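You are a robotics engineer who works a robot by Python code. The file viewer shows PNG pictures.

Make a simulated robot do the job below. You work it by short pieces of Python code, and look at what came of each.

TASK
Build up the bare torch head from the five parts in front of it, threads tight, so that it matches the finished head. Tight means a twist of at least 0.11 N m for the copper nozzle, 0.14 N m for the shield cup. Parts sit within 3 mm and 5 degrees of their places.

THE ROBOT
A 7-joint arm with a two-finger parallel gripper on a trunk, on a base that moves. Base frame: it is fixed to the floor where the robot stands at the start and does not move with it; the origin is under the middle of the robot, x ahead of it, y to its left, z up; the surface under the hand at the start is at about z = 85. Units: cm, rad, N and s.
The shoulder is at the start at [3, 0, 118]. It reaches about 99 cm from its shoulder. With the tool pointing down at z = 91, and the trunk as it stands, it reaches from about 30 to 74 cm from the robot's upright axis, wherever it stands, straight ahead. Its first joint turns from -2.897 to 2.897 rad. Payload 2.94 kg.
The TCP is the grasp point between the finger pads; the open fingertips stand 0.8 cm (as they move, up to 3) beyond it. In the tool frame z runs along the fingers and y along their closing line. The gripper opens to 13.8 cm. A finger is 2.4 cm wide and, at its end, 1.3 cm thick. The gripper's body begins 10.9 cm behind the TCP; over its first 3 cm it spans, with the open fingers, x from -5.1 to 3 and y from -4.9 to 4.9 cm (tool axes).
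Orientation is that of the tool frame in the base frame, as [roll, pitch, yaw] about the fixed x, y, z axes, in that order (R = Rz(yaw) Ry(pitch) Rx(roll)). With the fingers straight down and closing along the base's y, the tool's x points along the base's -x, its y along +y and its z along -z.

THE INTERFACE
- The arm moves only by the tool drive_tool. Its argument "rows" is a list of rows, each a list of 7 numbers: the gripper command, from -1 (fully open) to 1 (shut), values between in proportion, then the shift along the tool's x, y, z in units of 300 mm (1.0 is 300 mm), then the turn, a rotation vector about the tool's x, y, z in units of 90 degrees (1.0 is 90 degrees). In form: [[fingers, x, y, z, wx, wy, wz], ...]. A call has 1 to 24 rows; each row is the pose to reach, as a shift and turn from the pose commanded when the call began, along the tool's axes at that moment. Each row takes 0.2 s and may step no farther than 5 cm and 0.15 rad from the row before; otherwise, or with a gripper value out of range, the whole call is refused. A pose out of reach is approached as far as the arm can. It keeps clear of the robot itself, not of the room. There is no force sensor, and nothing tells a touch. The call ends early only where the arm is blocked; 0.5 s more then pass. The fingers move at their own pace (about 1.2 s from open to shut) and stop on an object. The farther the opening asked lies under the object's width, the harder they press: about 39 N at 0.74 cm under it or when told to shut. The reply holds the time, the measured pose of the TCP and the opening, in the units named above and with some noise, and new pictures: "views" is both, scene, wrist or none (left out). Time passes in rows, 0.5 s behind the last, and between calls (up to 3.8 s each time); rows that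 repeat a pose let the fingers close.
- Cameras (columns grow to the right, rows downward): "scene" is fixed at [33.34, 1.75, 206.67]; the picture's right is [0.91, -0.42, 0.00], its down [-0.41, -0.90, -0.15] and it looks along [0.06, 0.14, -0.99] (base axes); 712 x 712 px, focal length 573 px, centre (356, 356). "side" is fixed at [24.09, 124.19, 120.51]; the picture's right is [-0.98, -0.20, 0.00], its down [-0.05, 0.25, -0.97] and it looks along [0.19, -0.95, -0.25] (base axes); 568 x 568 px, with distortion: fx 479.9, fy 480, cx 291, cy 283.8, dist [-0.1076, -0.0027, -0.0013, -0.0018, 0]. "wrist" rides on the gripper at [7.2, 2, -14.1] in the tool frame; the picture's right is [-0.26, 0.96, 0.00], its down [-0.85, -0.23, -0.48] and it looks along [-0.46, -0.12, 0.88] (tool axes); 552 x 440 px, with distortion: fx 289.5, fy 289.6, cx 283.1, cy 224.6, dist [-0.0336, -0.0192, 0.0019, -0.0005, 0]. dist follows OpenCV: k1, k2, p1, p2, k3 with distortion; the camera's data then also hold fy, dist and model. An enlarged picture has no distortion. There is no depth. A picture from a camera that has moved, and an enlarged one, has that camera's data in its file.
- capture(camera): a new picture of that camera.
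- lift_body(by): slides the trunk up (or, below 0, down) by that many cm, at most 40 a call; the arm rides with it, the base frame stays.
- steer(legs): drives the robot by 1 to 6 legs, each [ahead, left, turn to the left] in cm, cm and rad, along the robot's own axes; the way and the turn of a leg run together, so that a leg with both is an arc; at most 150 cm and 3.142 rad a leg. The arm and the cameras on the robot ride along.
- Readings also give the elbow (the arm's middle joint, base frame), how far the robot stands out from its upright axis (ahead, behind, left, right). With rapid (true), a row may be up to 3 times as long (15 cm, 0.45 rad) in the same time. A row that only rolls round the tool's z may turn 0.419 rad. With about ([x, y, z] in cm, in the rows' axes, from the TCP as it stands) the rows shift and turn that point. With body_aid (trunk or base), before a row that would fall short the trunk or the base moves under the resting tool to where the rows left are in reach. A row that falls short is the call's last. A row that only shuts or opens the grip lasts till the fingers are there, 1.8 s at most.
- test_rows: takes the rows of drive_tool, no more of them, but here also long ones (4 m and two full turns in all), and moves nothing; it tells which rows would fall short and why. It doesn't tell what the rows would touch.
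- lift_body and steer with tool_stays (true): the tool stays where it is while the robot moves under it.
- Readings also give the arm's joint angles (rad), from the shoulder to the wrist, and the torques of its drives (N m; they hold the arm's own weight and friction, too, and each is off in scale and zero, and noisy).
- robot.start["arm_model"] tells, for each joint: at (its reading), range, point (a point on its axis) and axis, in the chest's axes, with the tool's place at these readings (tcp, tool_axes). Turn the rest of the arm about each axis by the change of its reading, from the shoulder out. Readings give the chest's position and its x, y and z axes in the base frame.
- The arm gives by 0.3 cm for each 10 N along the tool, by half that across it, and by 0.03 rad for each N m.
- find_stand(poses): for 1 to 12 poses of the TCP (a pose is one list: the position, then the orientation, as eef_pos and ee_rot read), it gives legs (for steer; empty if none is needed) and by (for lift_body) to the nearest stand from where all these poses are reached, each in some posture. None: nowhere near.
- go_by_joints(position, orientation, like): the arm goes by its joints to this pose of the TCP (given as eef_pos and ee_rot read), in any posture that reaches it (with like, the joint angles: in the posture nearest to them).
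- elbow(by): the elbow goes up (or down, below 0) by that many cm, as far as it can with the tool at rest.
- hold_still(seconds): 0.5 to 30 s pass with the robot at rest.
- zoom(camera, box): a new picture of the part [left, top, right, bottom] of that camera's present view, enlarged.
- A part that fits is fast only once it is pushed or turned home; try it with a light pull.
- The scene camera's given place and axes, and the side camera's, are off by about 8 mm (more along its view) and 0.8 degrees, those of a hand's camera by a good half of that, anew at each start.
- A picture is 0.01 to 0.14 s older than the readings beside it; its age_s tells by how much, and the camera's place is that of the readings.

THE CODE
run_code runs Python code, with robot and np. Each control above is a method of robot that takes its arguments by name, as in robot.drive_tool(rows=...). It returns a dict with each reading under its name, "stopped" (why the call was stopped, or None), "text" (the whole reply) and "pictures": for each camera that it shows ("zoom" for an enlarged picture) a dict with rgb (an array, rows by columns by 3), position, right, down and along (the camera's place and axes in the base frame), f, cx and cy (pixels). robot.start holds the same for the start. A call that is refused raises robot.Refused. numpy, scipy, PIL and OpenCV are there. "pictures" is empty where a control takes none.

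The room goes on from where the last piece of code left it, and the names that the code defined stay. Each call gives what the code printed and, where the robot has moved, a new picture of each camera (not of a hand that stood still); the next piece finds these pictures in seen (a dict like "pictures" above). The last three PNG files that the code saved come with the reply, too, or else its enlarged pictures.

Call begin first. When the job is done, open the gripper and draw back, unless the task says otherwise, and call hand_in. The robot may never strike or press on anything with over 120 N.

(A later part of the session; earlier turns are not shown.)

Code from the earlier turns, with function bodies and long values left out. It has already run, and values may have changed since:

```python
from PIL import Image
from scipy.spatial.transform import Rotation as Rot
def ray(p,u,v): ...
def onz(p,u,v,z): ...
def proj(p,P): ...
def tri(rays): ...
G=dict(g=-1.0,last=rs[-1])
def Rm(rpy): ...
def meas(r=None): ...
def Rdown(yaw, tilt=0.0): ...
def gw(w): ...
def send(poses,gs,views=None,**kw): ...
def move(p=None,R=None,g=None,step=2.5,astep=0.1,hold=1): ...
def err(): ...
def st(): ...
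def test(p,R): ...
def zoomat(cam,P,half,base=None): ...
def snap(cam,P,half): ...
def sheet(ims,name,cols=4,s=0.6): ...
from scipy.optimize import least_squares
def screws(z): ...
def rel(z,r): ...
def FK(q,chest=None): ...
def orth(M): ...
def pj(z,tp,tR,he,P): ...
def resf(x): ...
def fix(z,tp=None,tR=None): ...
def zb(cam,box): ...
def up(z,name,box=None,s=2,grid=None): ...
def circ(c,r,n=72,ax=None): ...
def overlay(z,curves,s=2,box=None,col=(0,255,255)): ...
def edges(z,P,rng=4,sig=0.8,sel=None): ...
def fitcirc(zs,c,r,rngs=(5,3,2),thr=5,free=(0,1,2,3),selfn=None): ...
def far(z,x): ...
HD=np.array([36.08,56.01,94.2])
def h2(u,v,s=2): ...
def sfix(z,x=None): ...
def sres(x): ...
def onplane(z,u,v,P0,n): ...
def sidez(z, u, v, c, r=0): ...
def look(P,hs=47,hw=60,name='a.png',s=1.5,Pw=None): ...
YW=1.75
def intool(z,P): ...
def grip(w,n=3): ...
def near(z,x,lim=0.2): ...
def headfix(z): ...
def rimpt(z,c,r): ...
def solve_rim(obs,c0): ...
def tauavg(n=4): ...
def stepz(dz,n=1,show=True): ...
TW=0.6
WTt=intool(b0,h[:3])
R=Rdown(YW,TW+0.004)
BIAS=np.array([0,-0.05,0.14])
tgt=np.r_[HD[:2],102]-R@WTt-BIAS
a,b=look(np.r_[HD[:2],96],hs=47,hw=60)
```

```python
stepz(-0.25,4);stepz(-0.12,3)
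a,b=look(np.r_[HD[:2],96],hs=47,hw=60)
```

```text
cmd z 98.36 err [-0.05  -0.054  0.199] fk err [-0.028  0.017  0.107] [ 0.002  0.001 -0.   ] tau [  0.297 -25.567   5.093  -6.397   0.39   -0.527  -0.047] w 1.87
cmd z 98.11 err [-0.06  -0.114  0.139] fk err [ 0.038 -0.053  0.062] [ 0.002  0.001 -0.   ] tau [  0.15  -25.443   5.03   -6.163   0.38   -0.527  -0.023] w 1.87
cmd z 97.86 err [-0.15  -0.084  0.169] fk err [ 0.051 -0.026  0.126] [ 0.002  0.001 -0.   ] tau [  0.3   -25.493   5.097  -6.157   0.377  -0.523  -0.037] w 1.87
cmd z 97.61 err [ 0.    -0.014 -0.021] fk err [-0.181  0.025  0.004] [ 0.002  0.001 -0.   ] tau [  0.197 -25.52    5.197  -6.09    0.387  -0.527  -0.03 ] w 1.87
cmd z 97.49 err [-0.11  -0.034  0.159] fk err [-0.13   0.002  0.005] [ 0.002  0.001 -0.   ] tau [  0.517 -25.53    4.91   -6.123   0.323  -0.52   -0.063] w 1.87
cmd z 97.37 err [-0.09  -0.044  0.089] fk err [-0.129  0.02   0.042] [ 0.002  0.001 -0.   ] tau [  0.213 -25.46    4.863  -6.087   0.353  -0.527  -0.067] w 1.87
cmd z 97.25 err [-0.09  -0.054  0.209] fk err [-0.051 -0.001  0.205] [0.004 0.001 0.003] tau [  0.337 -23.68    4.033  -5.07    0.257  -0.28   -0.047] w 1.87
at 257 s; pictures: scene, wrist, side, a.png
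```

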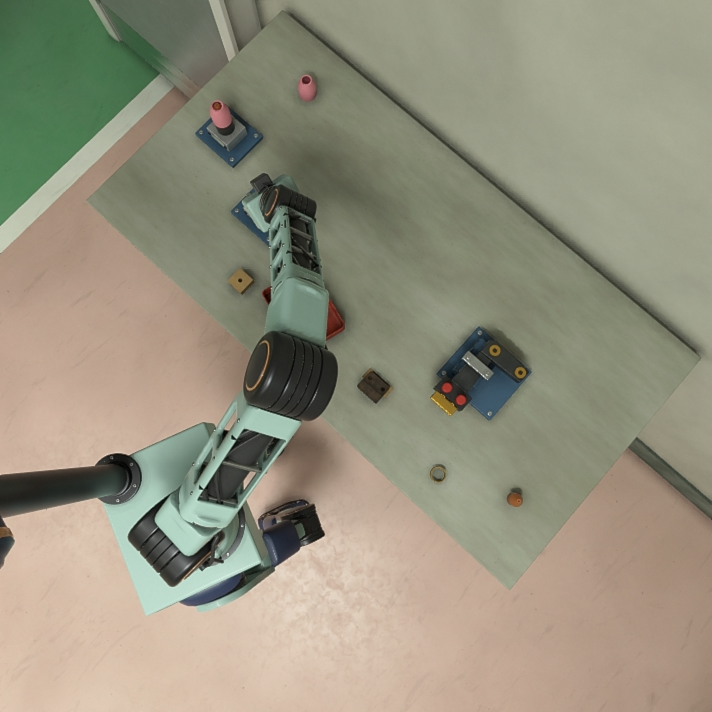

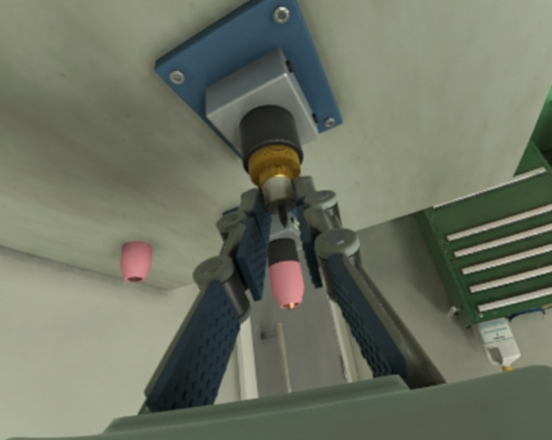

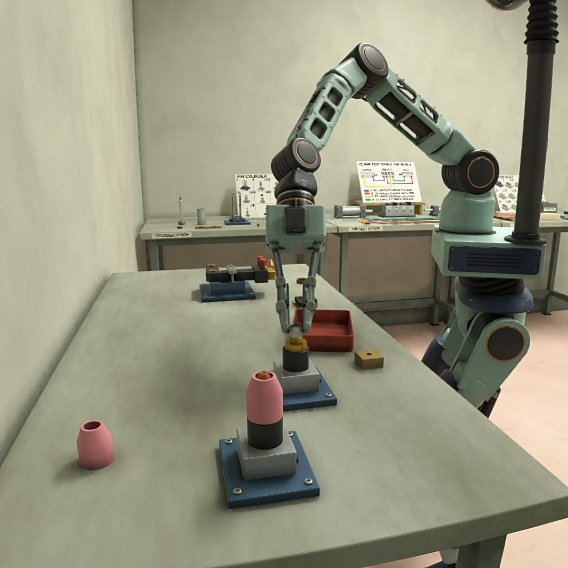

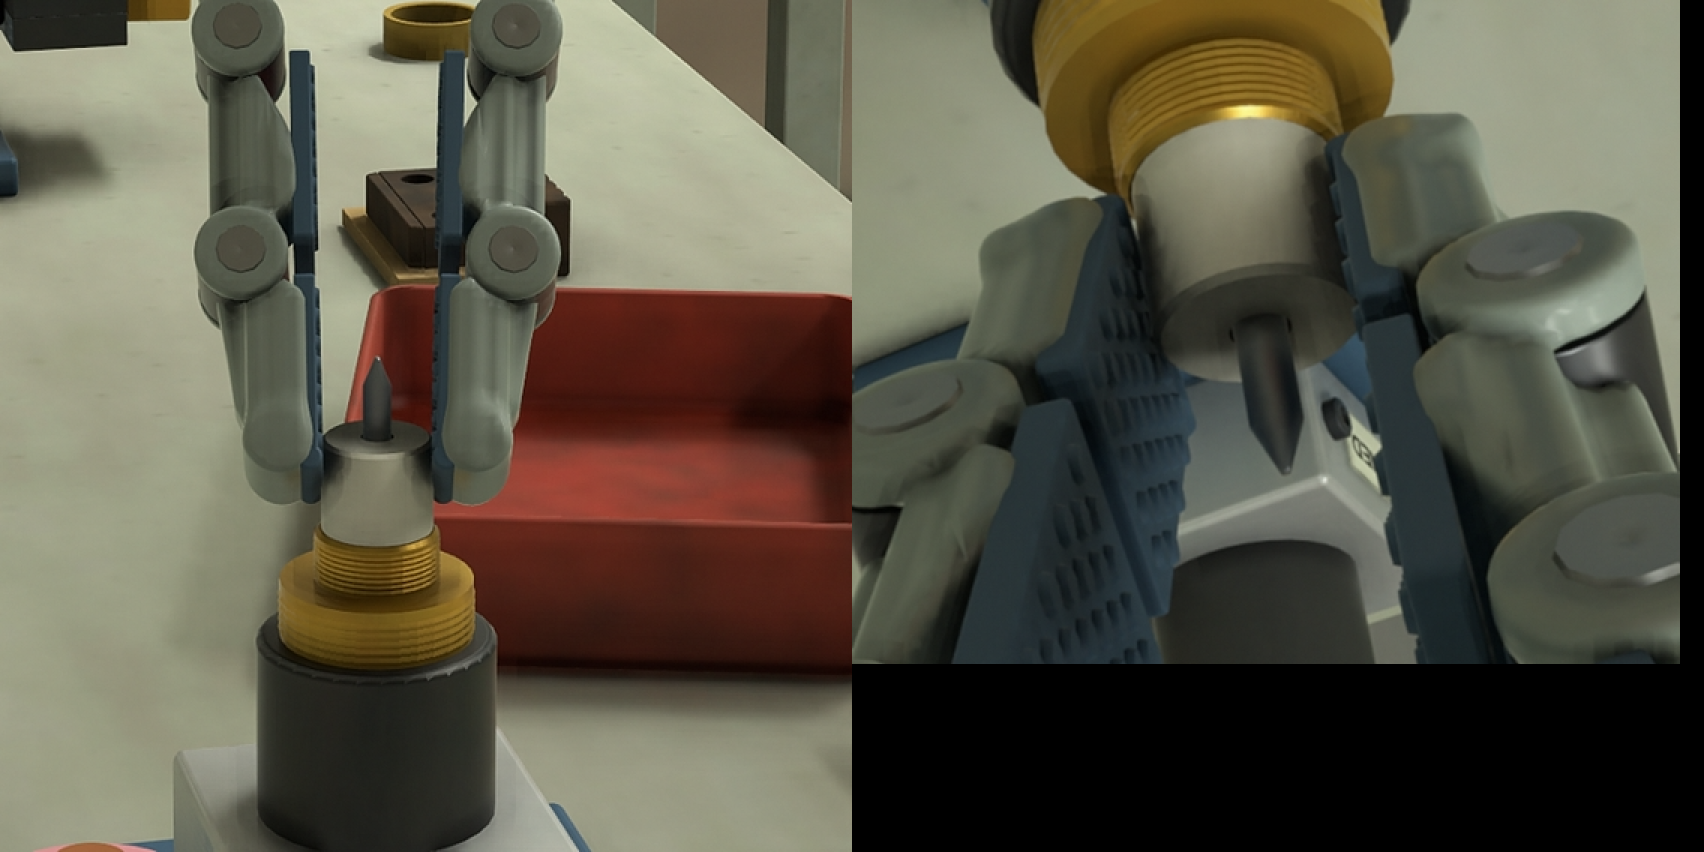

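```python
stepz(-0.11,2)
p0=G['p'].copy()
move([p0[0],p0[1],97.36],step=0.15,hold=2);print(tauavg())
stepz(0.07,2)
move([p0[0],p0[1],97.15],step=0.1,hold=2);print(tauavg())
move([p0[0],p0[1],97.33],step=0.1,hold=2);print(tauavg())
grip(3.4,4);st()
move(G['p']+[0,0,6],step=1,hold=2)
a,b=look([36.08,56.01,96.0],hw=60)
```

```text
cmd z 97.14 err [-0.09  -0.054  0.319] fk err [-0.049  0.018  0.296] [0.004 0.001 0.003] tau [  0.457 -22.5     3.673  -4.5     0.127  -0.243  -0.027] w 1.87
cmd z 97.03 err [-0.09  -0.064  0.419] fk err [-0.016  0.035  0.438] [ 0.006 -0.001  0.001] tau [  0.45  -21.677   3.443  -4.067   0.077  -0.197  -0.047] w 1.87
[  0.232 -25.543   5.027  -6.088   0.37   -0.518  -0.053]
cmd z 97.43 err [-0.09  -0.054  0.03 ] fk err [-0.109  0.036 -0.008] [0.003 0.002 0.001] tau [  0.343 -25.467   5.013  -5.94    0.353  -0.51   -0.05 ] w 1.87
cmd z 97.50 err [ 0.03  -0.224  0.14 ] fk err [-0.13   0.002 -0.003] [0.003 0.002 0.001] tau [  0.2   -25.9     5.087  -6.153   0.37   -0.517  -0.05 ] w 1.87
[  0.372 -22.085   3.7    -4.625   0.137  -0.335  -0.03 ]
[  0.407 -23.495   4.13   -4.902   0.228  -0.275  -0.025]
t 276.6 pos [36.12, 54.81, 97.31] rot [3.141, 0.606, -1.39] w 3.41 
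  err [-0.17  -0.014 -0.02 ] [0.002 0.001 0.002] 
  q [-0.351, 0.86, 0.696, 1.635, -0.019, 0.417, -0.981] tau [0.36, -25.49, 4.96, -6.06, 0.42, -0.53, -0.06] base [0.2, 0.34, -0.002] trunk [-40.0, 5.4]
at 279 s; pictures: scene, wrist, side, a.png
```

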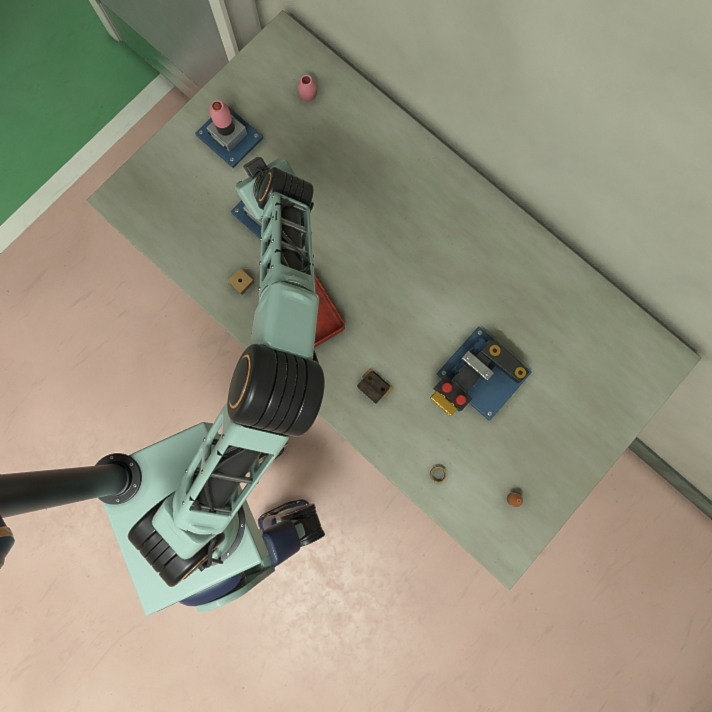

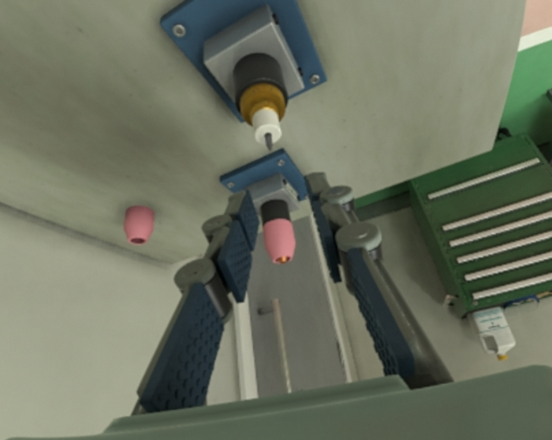

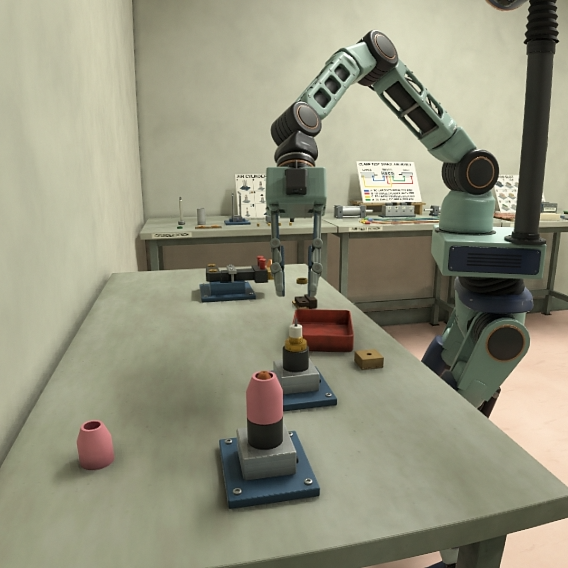

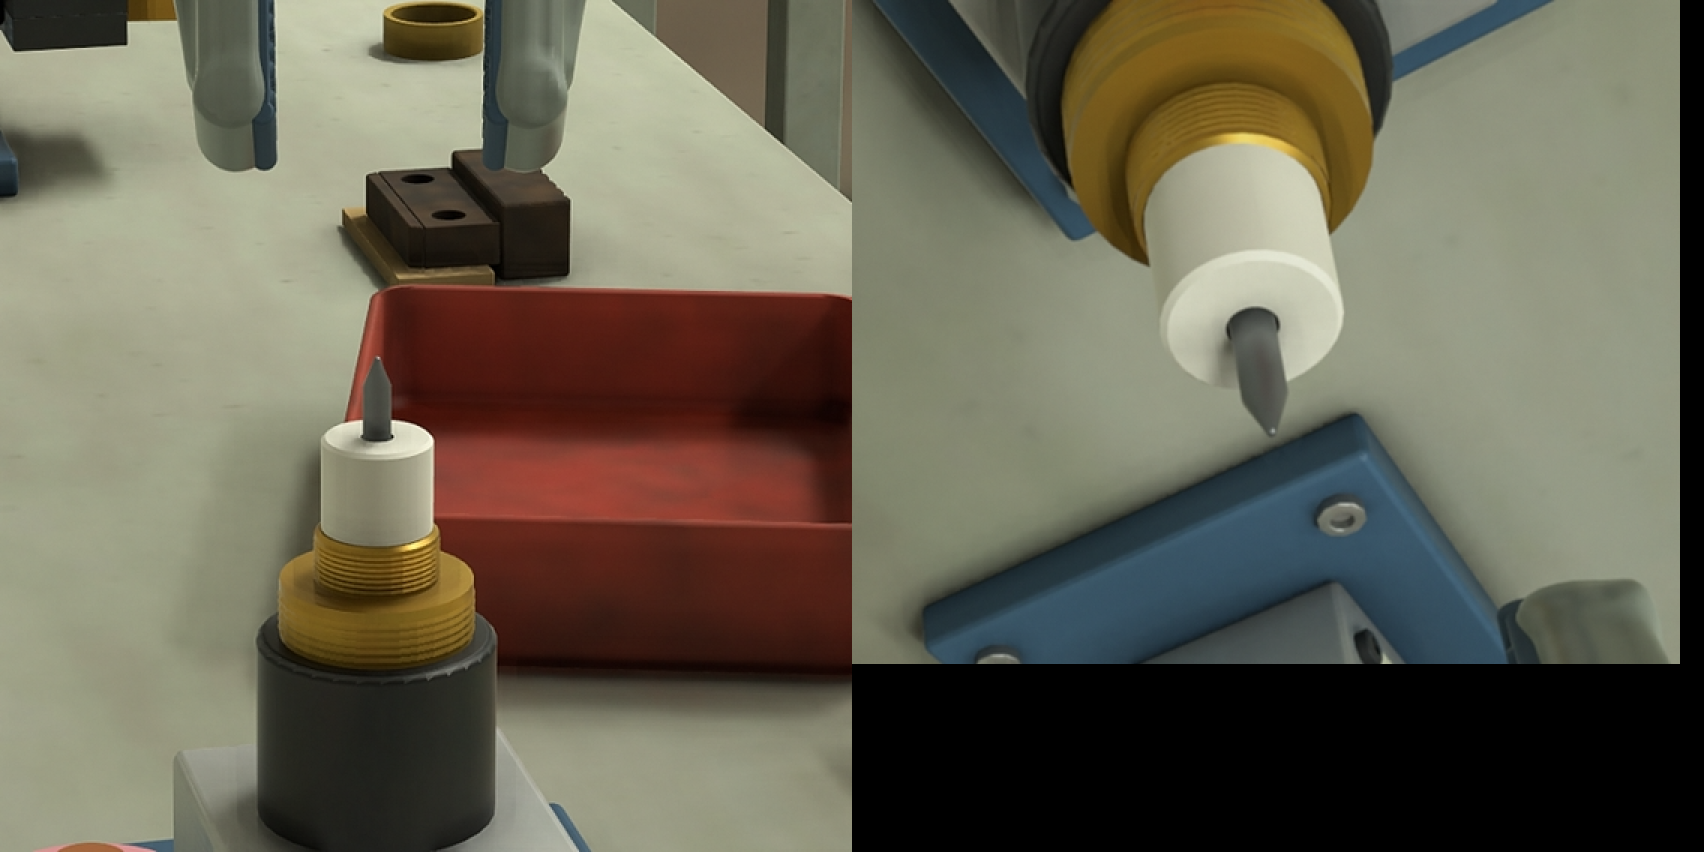

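```python
move([40,48,108],Rdown(1.3,0.3),step=2,hold=1)
move([52,15,108],Rdown(0.3),g=gw(6),hold=1)
move([52,-18,106],Rdown(-0.3),hold=1)
NP=np.array([58.2,-22.3,87.5]);RP=np.array([46.3,-11.3,86])
NV=[]
for p,y,t in [([57,-22,98],-0.3,0),([57,-23,98],1.3,0),([58,-22,98],-1.9,0),([56,-21.5,96],-0.3,0.5)]:
    move(p,Rdown(y,t),hold=3);NV.append(fix(snap('wrist',NP,55)))
st()
sheet([z['rgb'] for z in NV],'a.png',cols=2,s=1.5)
```

```text
t 301.2 pos [57.37, -22.1, 98.06] rot [3.132, -0.006, 0.196] w 6.02 
  err [ 1.37 -0.6   2.06] [ 0.684 -0.048 -2.569] 
  q [1.063, 1.569, 1.74, 1.395, -1.609, 1.735, -3.009] tau [0.29, -27.38, 8.25, 1.16, 0.07, -0.11, 0.01] base [0.2, 0.34, -0.002] trunk [-41.0, 4.4]
at 301 s; pictures: scene, wrist, side, a.png
```

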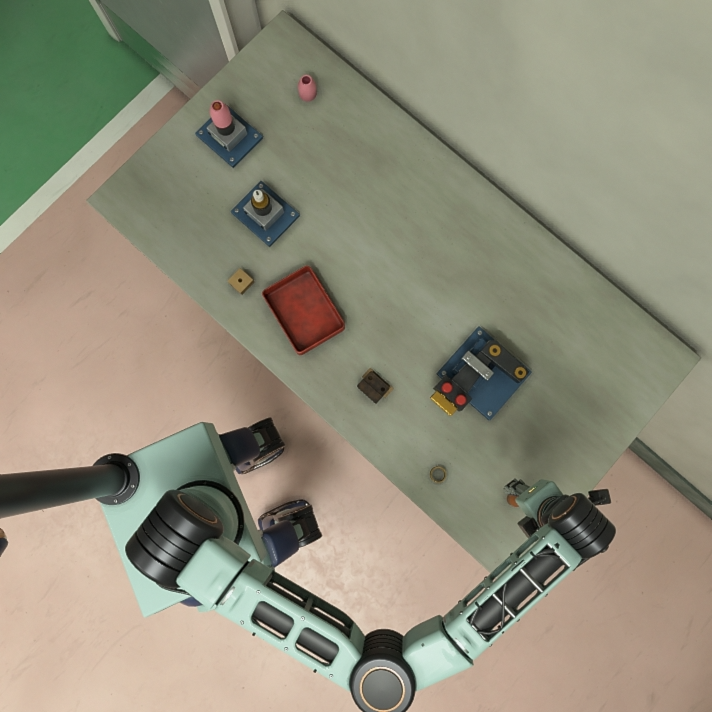

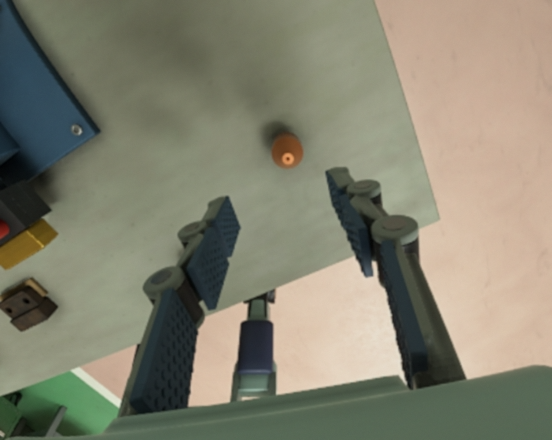

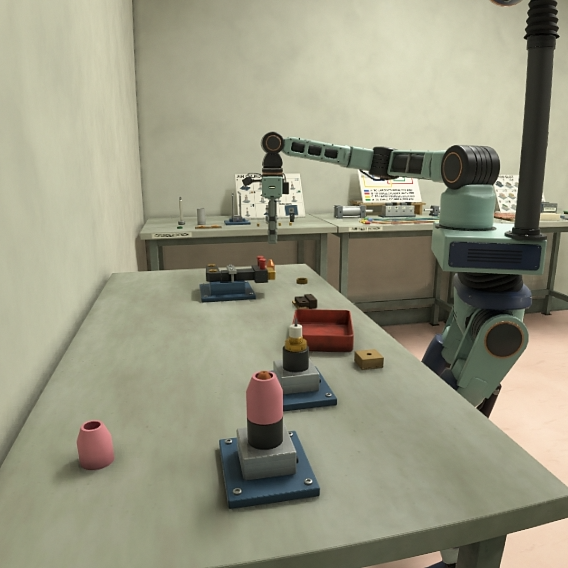

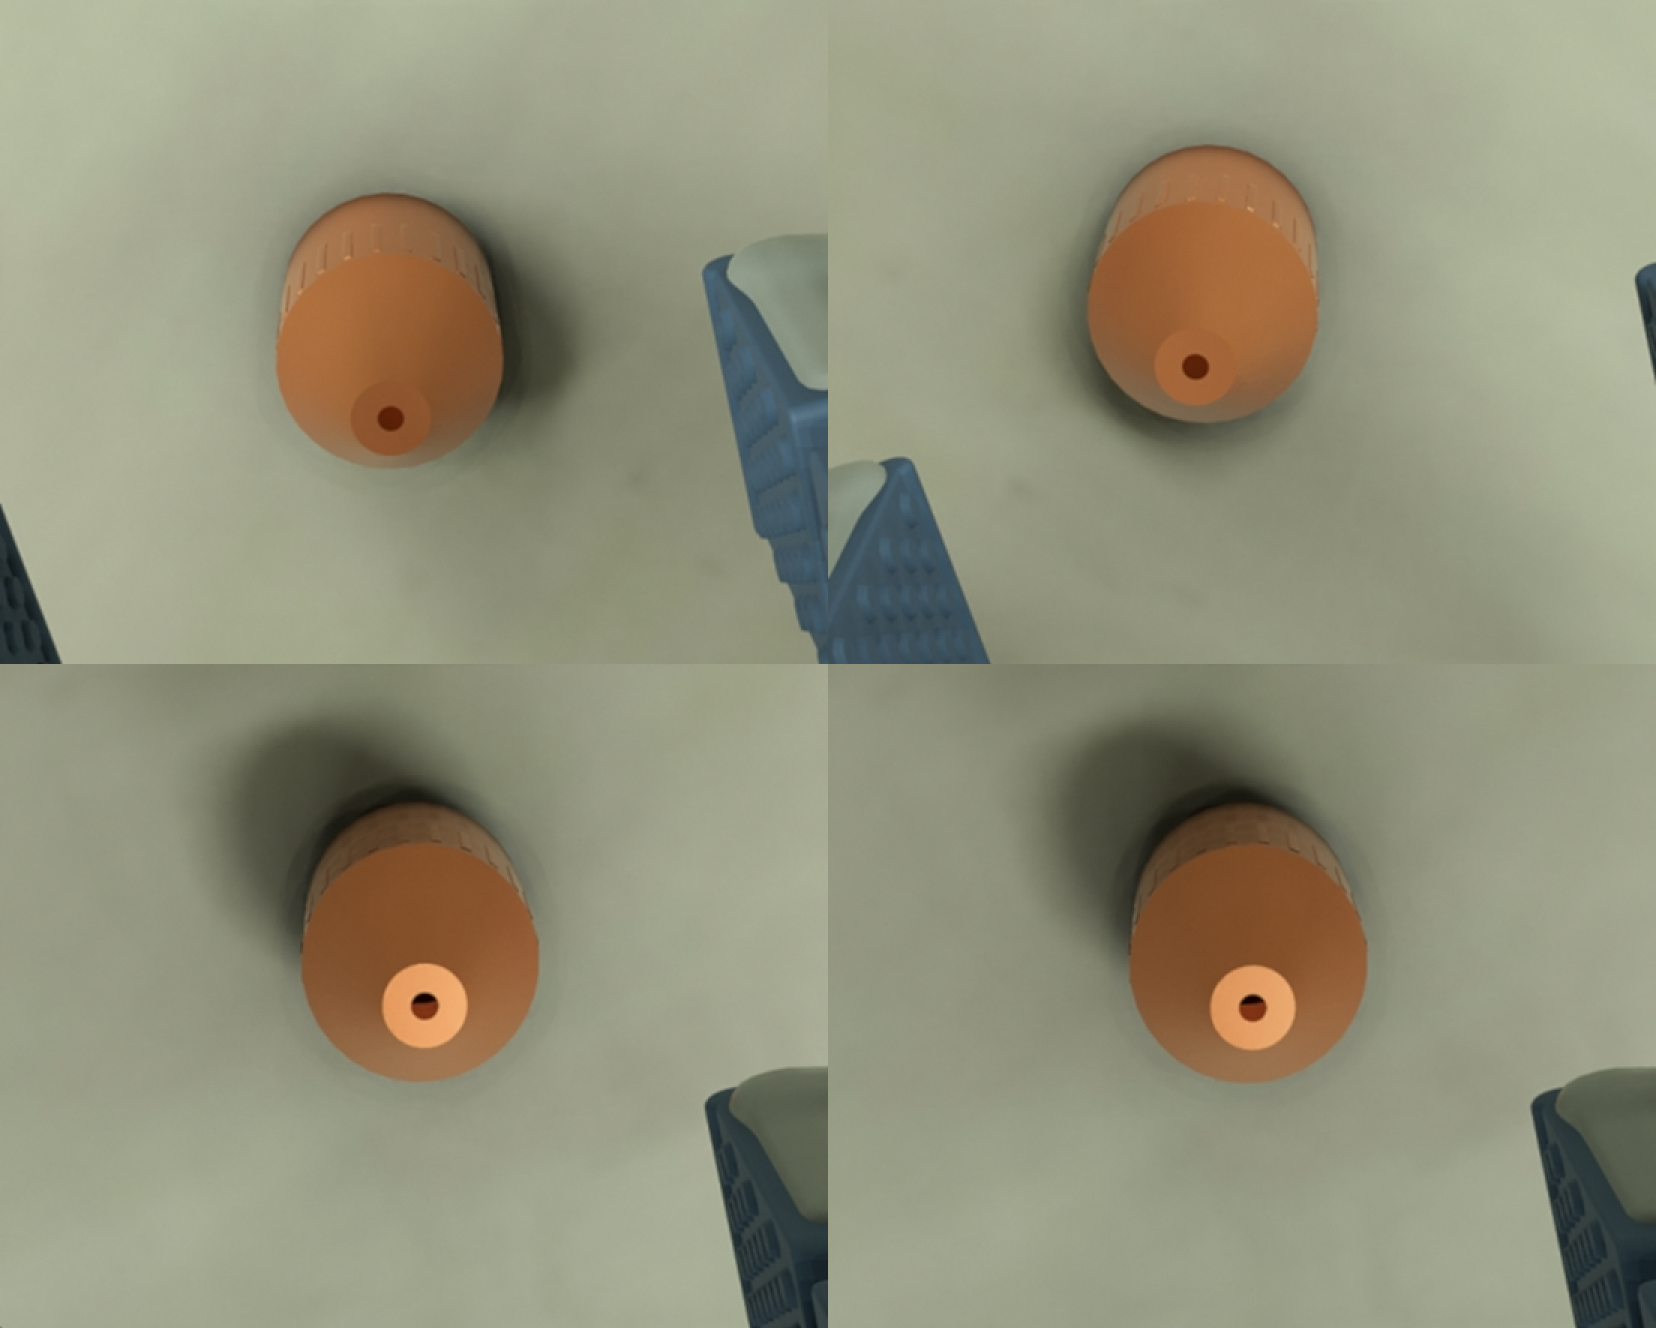

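```python
_send=send
def send(poses,gs,views=None,**kw):
    r=_send(poses,gs,views,**kw)
    e=err()
    if np.linalg.norm(e[0])>1.5 or np.linalg.norm(e[1])>0.08 or 'short' in r['text']:
        print(r['text']);G['p'],G['R']=meas(r);raise RuntimeError('fell short')
    return r
G['p'],G['R']=meas()
move(G['p']+[0,0,4],step=1,hold=2);st()
def yaw_of(R): return np.arctan2(-R[1,0],-R[0,0])
def turn(dy,astep=0.14,p=None):
    n=int(np.ceil(abs(dy)/1.5));R0=G['R'].copy();p0=G['p'].copy();p=p0 if p is None else np.array(p,float)
    for k in range(1,n+1): r=move(p0+(p-p0)*k/n,Rot.from_euler('z',dy*k/n).as_matrix()@R0,astep=astep,hold=2 if k==n else 0)
    return r
turn(-3.3);st();print(yaw_of(G['R']),G['last']['elbow'])
```

```text
clock: 302.3
eef_pos: [57.34, -22.25, 100.96]
ee_rot: [3.133, -0.007, 0.186]
gripper_width: 6.02
joint angles: [1.068, 1.489, 1.719, 1.382, -1.527, 1.728, -3.005]
joint torques: [0.11, -27.62, 8.3, -0.1, 0.07, -0.09, -0.08]
elbow: [22.86, -29.72, 122.17]
out of reach, approached as far as the arm can: row 4 (row 4: joint 7 at its end (1 is at the shoulder); short by 1.1 cm and 0.0 rad)
joints allow a turn about the tool's z of: [6.283, 0.0]
trunk travel left (down, up): [-41.0, 4.4]
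robot x, y, heading: [0.2, 0.34, -0.002]
stands out: [67.0, 28.3, 28.3, 35.8]
chest position: [0.05, -0.07, 118.91]
chest axes: [[1.0, 0.0, -0.0002], [0.0, 1.0, 0.0001], [0.0002, -0.0001, 1.0]]
Traceback (most recent call last):
  File "code40", line 10, in <module>
    move(G['p']+[0,0,4],step=1,hold=2);st()
    ~~~~^^^^^^^^^^^^^^^^^^^^^^^^^^^^^^
  File "code5", line 30, in move
    for i in range(0,len(P),24): r=send(P[i:i+24],[g]*len(P[i:i+24]))
                                   ~~~~^^^^^^^^^^^^^^^^^^^^^^^^^^^^^^
  File "code40", line 7, in send
    print(r['text']);G['p'],G['R']=meas(r);raise RuntimeError('fell short')
                                           ^^^^^^^^^^^^^^^^^^^^^^^^^^^^^^^^
RuntimeError: fell short
at 302 s; pictures: scene, wrist, side
```

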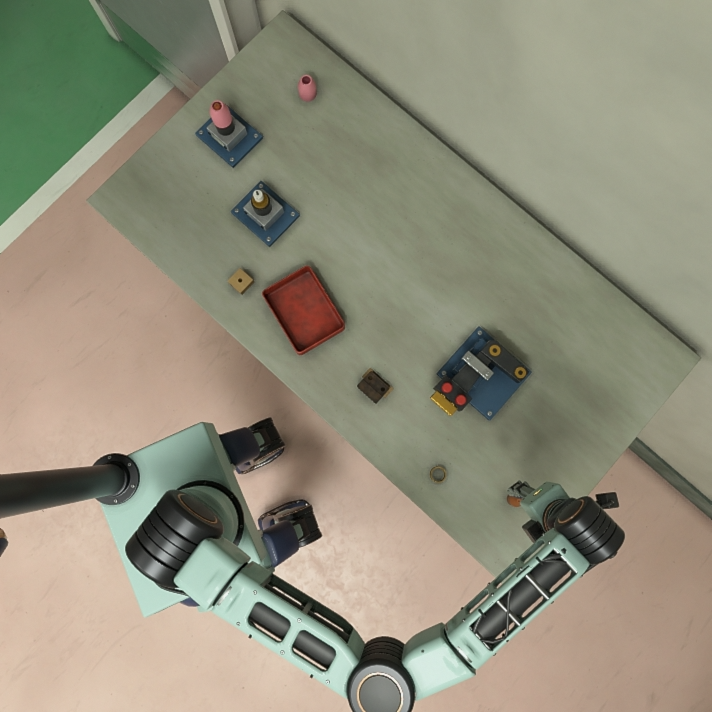

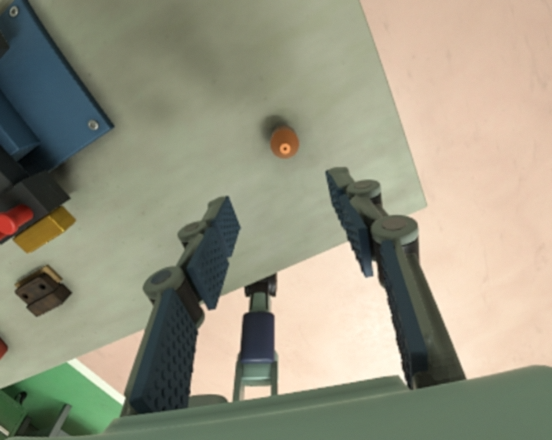

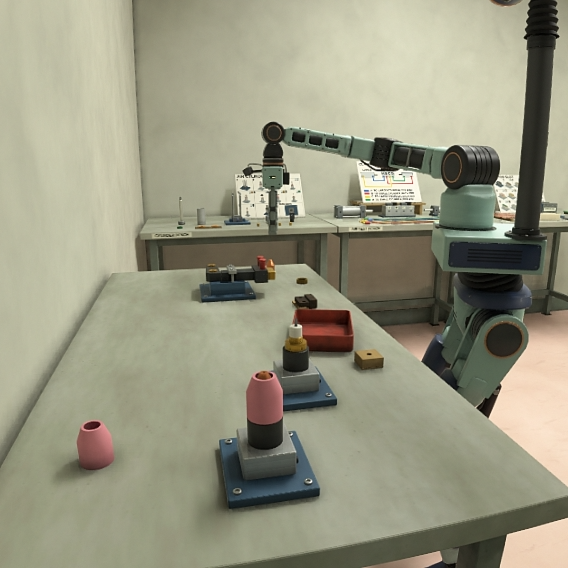

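```python
def yaw_of(R): return np.arctan2(-R[1,0],-R[0,0])
def turn(dy,astep=0.14,p=None):
    n=int(np.ceil(abs(dy)/1.5));R0=G['R'].copy();p0=G['p'].copy();p=p0 if p is None else np.array(p,float)
    for k in range(1,n+1): r=move(p0+(p-p0)*k/n,Rot.from_euler('z',dy*k/n).as_matrix()@R0,astep=astep,hold=2 if k==n else 0)
    return r
turn(-3.3);st();print(yaw_of(G['R']),G['last']['elbow'])
r=robot.elbow(by=30);G['last']=r;print(r['text']);st()
```

```text
t 308.4 pos [57.21, -22.25, 101.07] rot [3.136, -0.008, -3.11] w 6.02 
  err [-0.13  0.    0.11] [-0.003  0.001  0.004] 
  q [1.063, 1.438, 1.653, 1.354, -1.45, 1.686, 0.274] tau [0.18, -26.65, 7.59, -0.46, 0.14, -0.08, -0.12] base [0.2, 0.34, -0.002] trunk [-41.0, 4.4]
0.0275926535897939 [23.17, -29.67, 123.9]
clock: 310.6
eef_pos: [57.23, -22.27, 101.03]
ee_rot: [3.135, -0.008, -3.108]
gripper_width: 6.02
joint angles: [0.565, 0.766, 0.284, 1.353, -0.22, 1.065, -0.283]
joint torques: [0.75, -27.91, 2.18, -7.43, 0.0, -0.02, 0.02]
elbow: [26.57, -13.83, 142.76]
out of reach, approached as far as the arm can: row 1
trunk travel left (down, up): [-41.0, 4.4]
robot x, y, heading: [0.2, 0.34, -0.002]
stands out: [62.6, 28.3, 28.3, 28.3]
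chest position: [0.04, 0.08, 118.85]
chest axes: [[1.0, 0.0, -0.0001], [0.0, 1.0, -0.0002], [0.0001, 0.0002, 1.0]]
t 310.6 pos [57.23, -22.27, 101.03] rot [3.135, -0.008, -3.108] w 6.02 
  err [-0.11 -0.02  0.07] [-0.002  0.001  0.006] 
  q [0.565, 0.766, 0.284, 1.353, -0.22, 1.065, -0.283] tau [0.75, -27.91, 2.18, -7.43, 0.0, -0.02, 0.02] base [0.2, 0.34, -0.002] trunk [-41.0, 4.4]
at 311 s; pictures: scene, wrist, side
```

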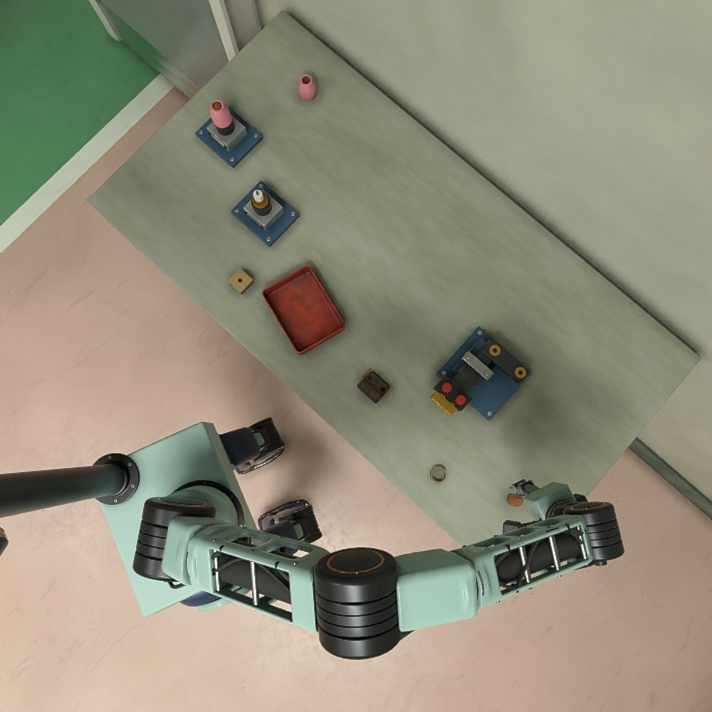

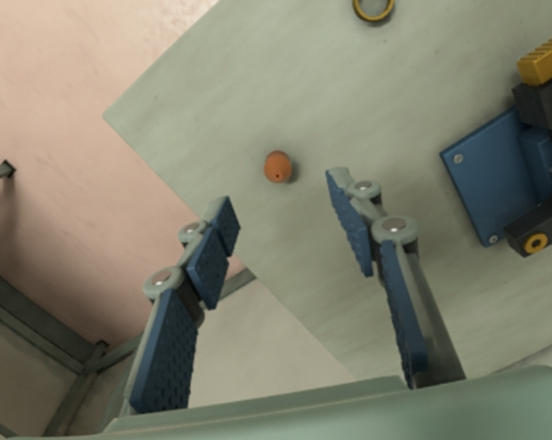

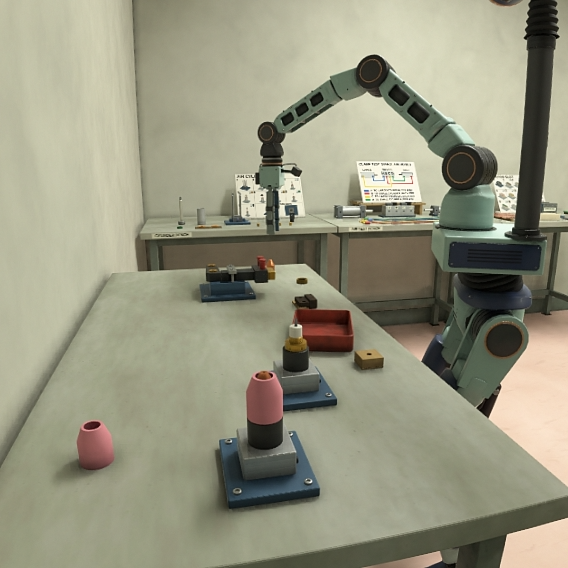

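```python
NT,e=tri([ray(NV[0],*h2(390,418,1.5)),ray(NV[1],*h2(1195-828,366,1.5)),ray(NV[2],*h2(424.5,1006-664,1.5))]);print(NT,e)
move([56,-21.5,96],Rdown(-0.3,0.5),hold=3);st()
N4=fix(snap('wrist',NP,65))
for z in NV[:3]:
    t=fitcirc([z],NT,0.43,rngs=(5,3,2),free=(0,1,3))[0];print(t, fitcirc([z],t[:3]-[0,0,1.8],1.3,rngs=(10,4,2),free=(2,3)))
up(N4,'a.png')
```

```text
[ 58.409 -22.718  89.224] [np.float64(0.01623841036065162), np.float64(0.050782724120966585), np.float64(0.03628870723438883)]
t 312.7 pos [55.82, -21.5, 96.03] rot [3.141, 0.495, 2.85] w 6.02 
  err [-0.18  0.    0.03] [0.002 0.005 0.009] 
  q [0.538, 0.572, 0.15, 1.995, -0.168, 0.089, 0.024] tau [0.08, -22.61, 1.19, -6.02, 0.04, -0.67, -0.02] base [0.2, 0.34, -0.002] trunk [-41.0, 4.4]
[ 58.427 -22.728  89.224   0.451] (array([ 58.427, -22.728,  87.456,   1.358]), np.float64(0.32185330429883474), 62)
[ 58.374 -22.679  89.224   0.453] (array([ 58.374, -22.679,  87.451,   1.356]), np.float64(0.14033278535235402), 70)
[ 58.442 -22.74   89.224   0.453] (array([ 58.442, -22.74 ,  87.454,   1.355]), np.float64(0.18239385058726598), 69)
at 313 s; pictures: scene, wrist, side, a.png
```

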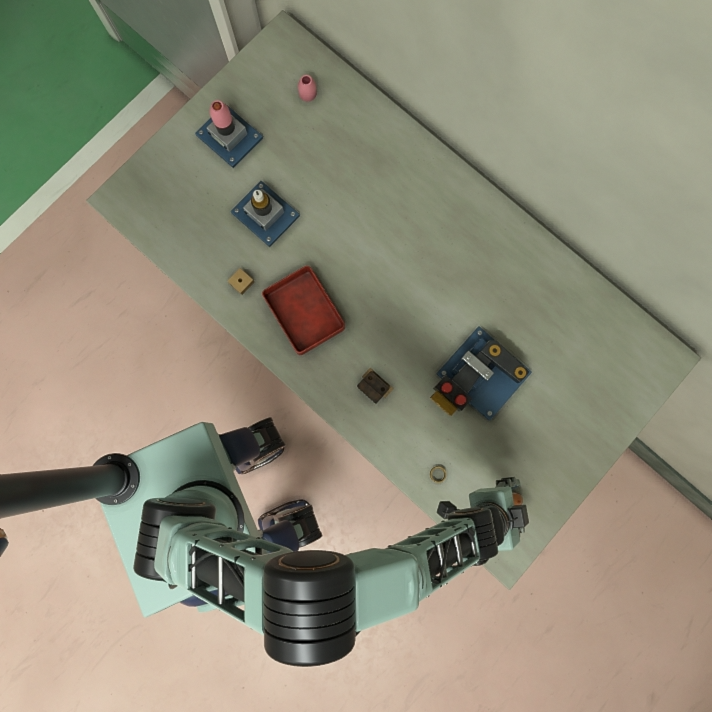

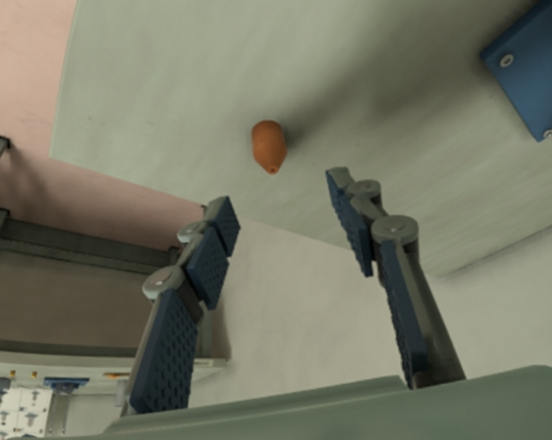

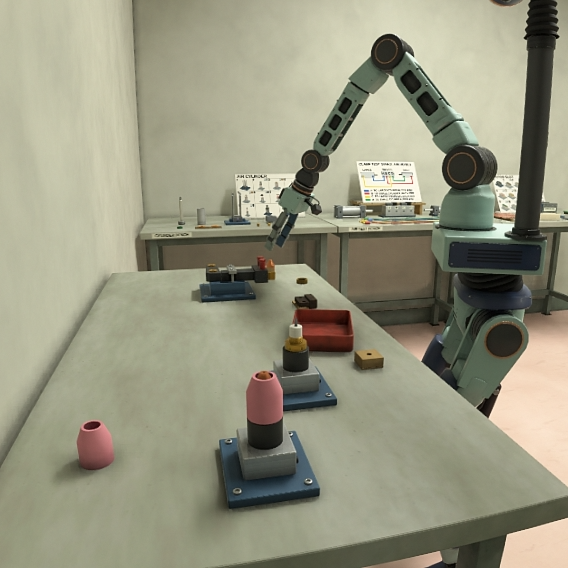

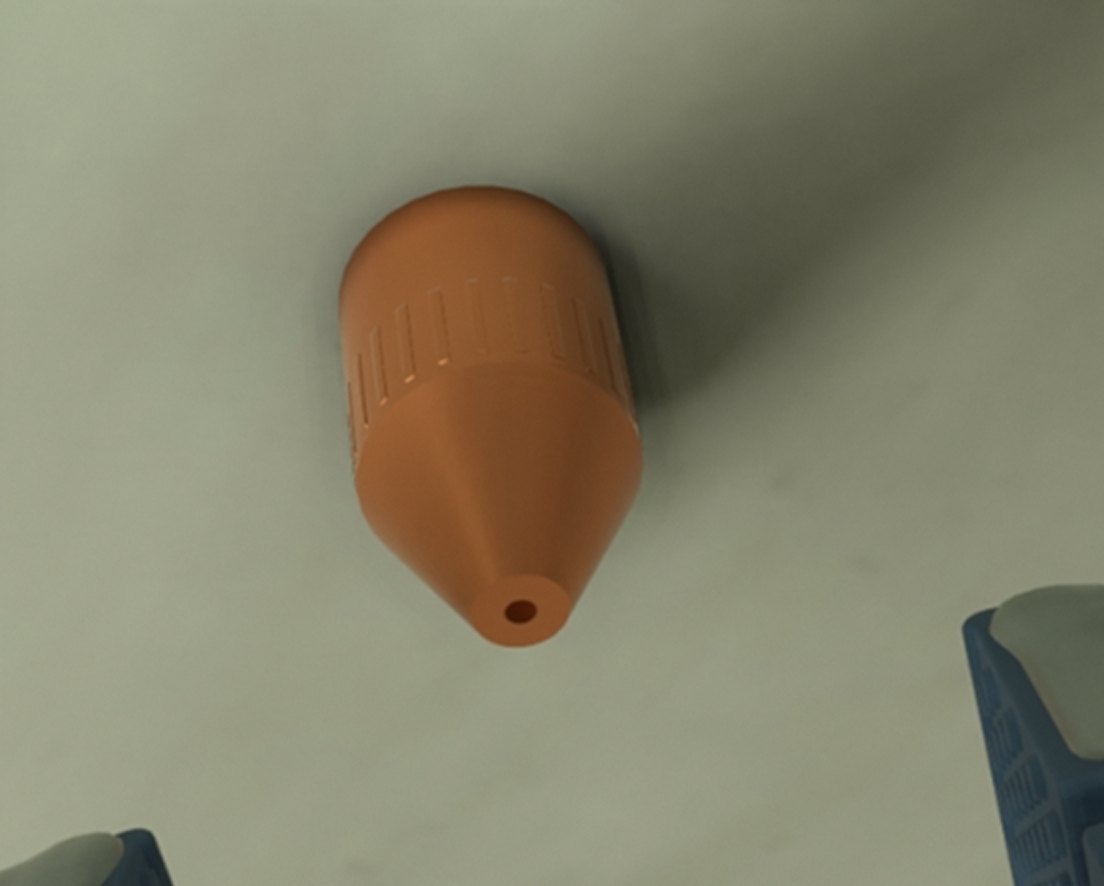

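```python
move([58.45,-22.72,97],Rdown(-0.3),g=gw(5),hold=3);st()
e=err();print(e)
# take out the small orientation offset of my tracking
G['R']=meas()[1];move(R=Rdown(-0.3),hold=3);st()
move([58.5,-22.72,93],step=1,hold=3);st()
b=fix(snap('wrist',NT-[0,0,1],60));t=fitcirc([b],NT,0.452,rngs=(14,5,2),free=(0,1))[0];print(t,intool(b,t[:3]))
Image.fromarray(overlay(b,[circ(t[:3],0.452),circ(t[:3]-[0,0,1.77],1.355)],s=1.5)).save('a.png')
```

```text
t 314.9 pos [58.36, -22.63, 97.14] rot [3.139, -0.002, 2.839] w 5.02 
  err [-0.09  0.09  0.14] [ 0.003  0.001 -0.003] 
  q [0.487, 0.833, 0.161, 1.328, -0.138, 0.997, -0.002] tau [0.63, -29.59, 1.3, -6.83, 0.05, -0.18, -0.05] base [0.2, 0.34, -0.002] trunk [-41.0, 4.4]
(array([-0.09,  0.09,  0.14]), array([ 0.003,  0.001, -0.003]))
t 315.8 pos [58.35, -22.64, 97.15] rot [3.138, -0.004, 2.847] w 5.02 
  err [-0.1   0.08  0.15] [0.005 0.003 0.005] 
  q [0.489, 0.833, 0.162, 1.328, -0.14, 0.995, -0.009] tau [0.53, -28.6, 1.59, -7.09, 0.1, -0.09, -0.03] base [0.2, 0.34, -0.002] trunk [-41.0, 4.4]
t 317.5 pos [58.47, -22.65, 92.92] rot [3.138, -0.004, 2.847] w 5.02 
  err [-0.03  0.07 -0.08] [0.005 0.003 0.005] 
  q [0.482, 0.895, 0.152, 1.337, -0.147, 0.923, -0.005] tau [0.37, -29.92, 1.22, -6.52, 0.14, -0.11, -0.06] base [0.2, 0.34, -0.002] trunk [-41.0, 4.4]
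[ 58.517 -22.758  89.224   0.452] [-0.082 -0.106  3.706]
at 318 s; pictures: scene, wrist, side, a.png
```

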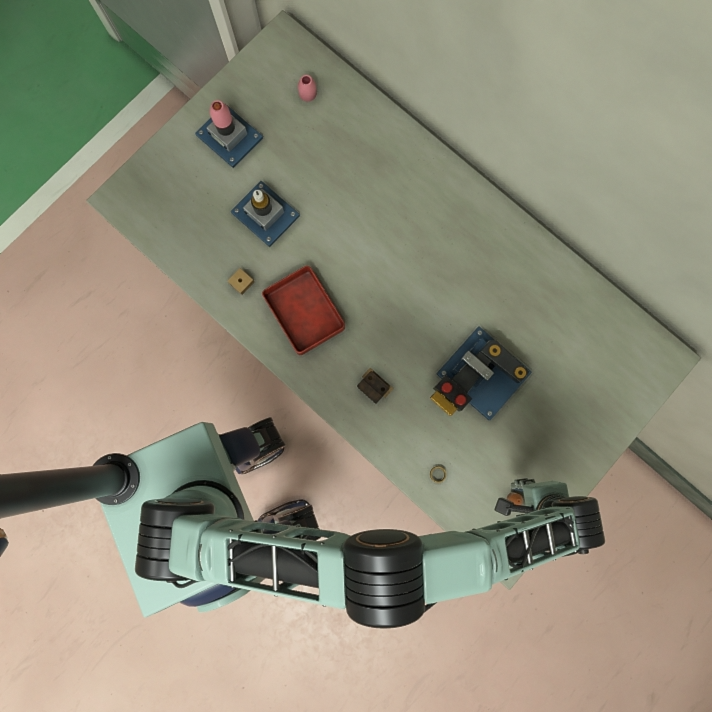

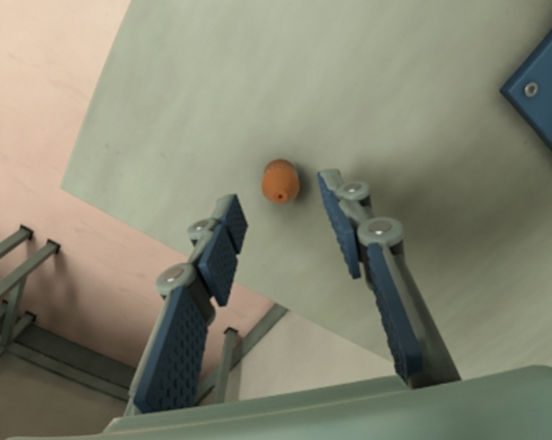

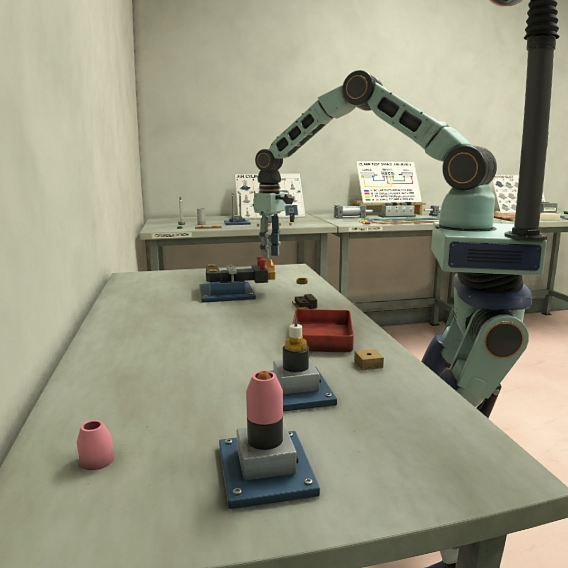

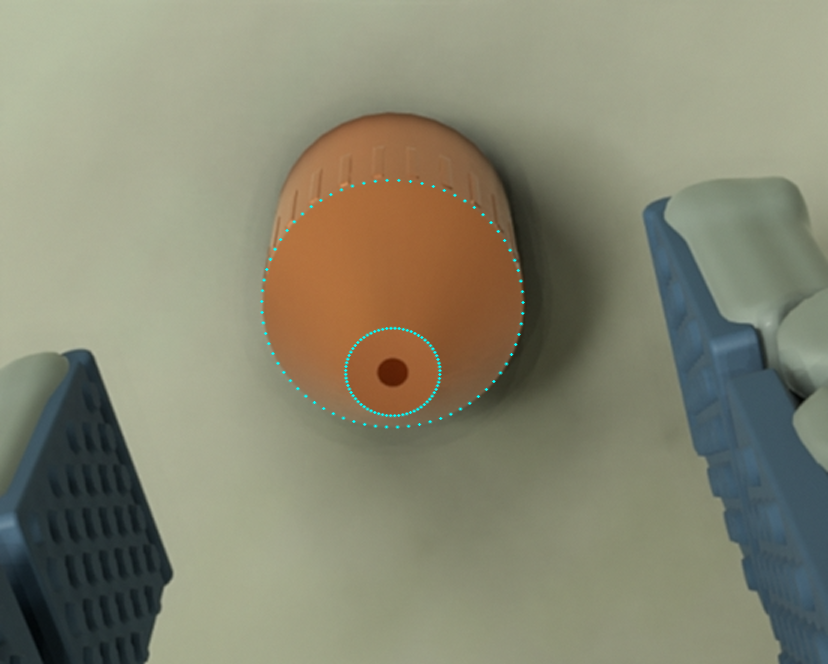

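```python
def fitnoz(b,guess):
    # tip and shoulder circles of an upright nozzle, fitted together; returns the tip's centre
    x=np.array(guess,float)
    for rng in (12,5,2,2):
        Cs=[(0,0.452),(-1.77,1.355),(0,0.14)]
        E=[edges(b,circ(x+[0,0,dz],r),rng if r>0.2 else 2) for dz,r in Cs]
        def res(y): return np.concatenate([((proj(b,circ(y+[0,0,dz],r))-e[0])*e[1]).sum(1)[e[2]>3] for (dz,r),e in zip(Cs[:2],E)]+[[(y[2]-guess[2])/0.1]])
        x=least_squares(res,x,loss='cauchy',f_scale=0.5).x
    return x
x=fitnoz(b,t[:3]);print(x,intool(b,x))
d=G['R']@np.r_[intool(b,x)[:2]-[0,-0.03],0];print(d)
move(G['p']+d+[0,0,-2.2],step=0.6,hold=2)
move([G['p'][0],G['p'][1],88.5],step=0.5,hold=3);st();print(tauavg())
b=fix(snap('wrist',NT-[0,0,1],60));x=fitnoz(b,x);print(x,intool(b,x))
Image.fromarray(overlay(b,[circ(x,0.452),circ(x-[0,0,1.77],1.355)],s=1.5)).save('a.png')
```

```text
[ 58.53  -22.763  89.19 ] [-0.096 -0.107  3.739]
[ 0.069 -0.102 -0.   ]
t 321.0 pos [58.48, -22.92, 88.63] rot [3.138, -0.004, 2.847] w 5.02 
  err [-0.089 -0.098  0.13 ] [0.005 0.003 0.005] 
  q [0.476, 0.972, 0.14, 1.328, -0.152, 0.855, -0.005] tau [0.36, -30.4, 1.34, -6.36, 0.08, -0.12, -0.04] base [0.2, 0.34, -0.002] trunk [-41.0, 4.4]
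[  0.278 -29.822   1.512  -6.547   0.08   -0.09   -0.055]
[ 58.479 -22.882  89.323] [ 0.015  0.038 -0.683]
at 324 s; pictures: scene, wrist, side, a.png
```

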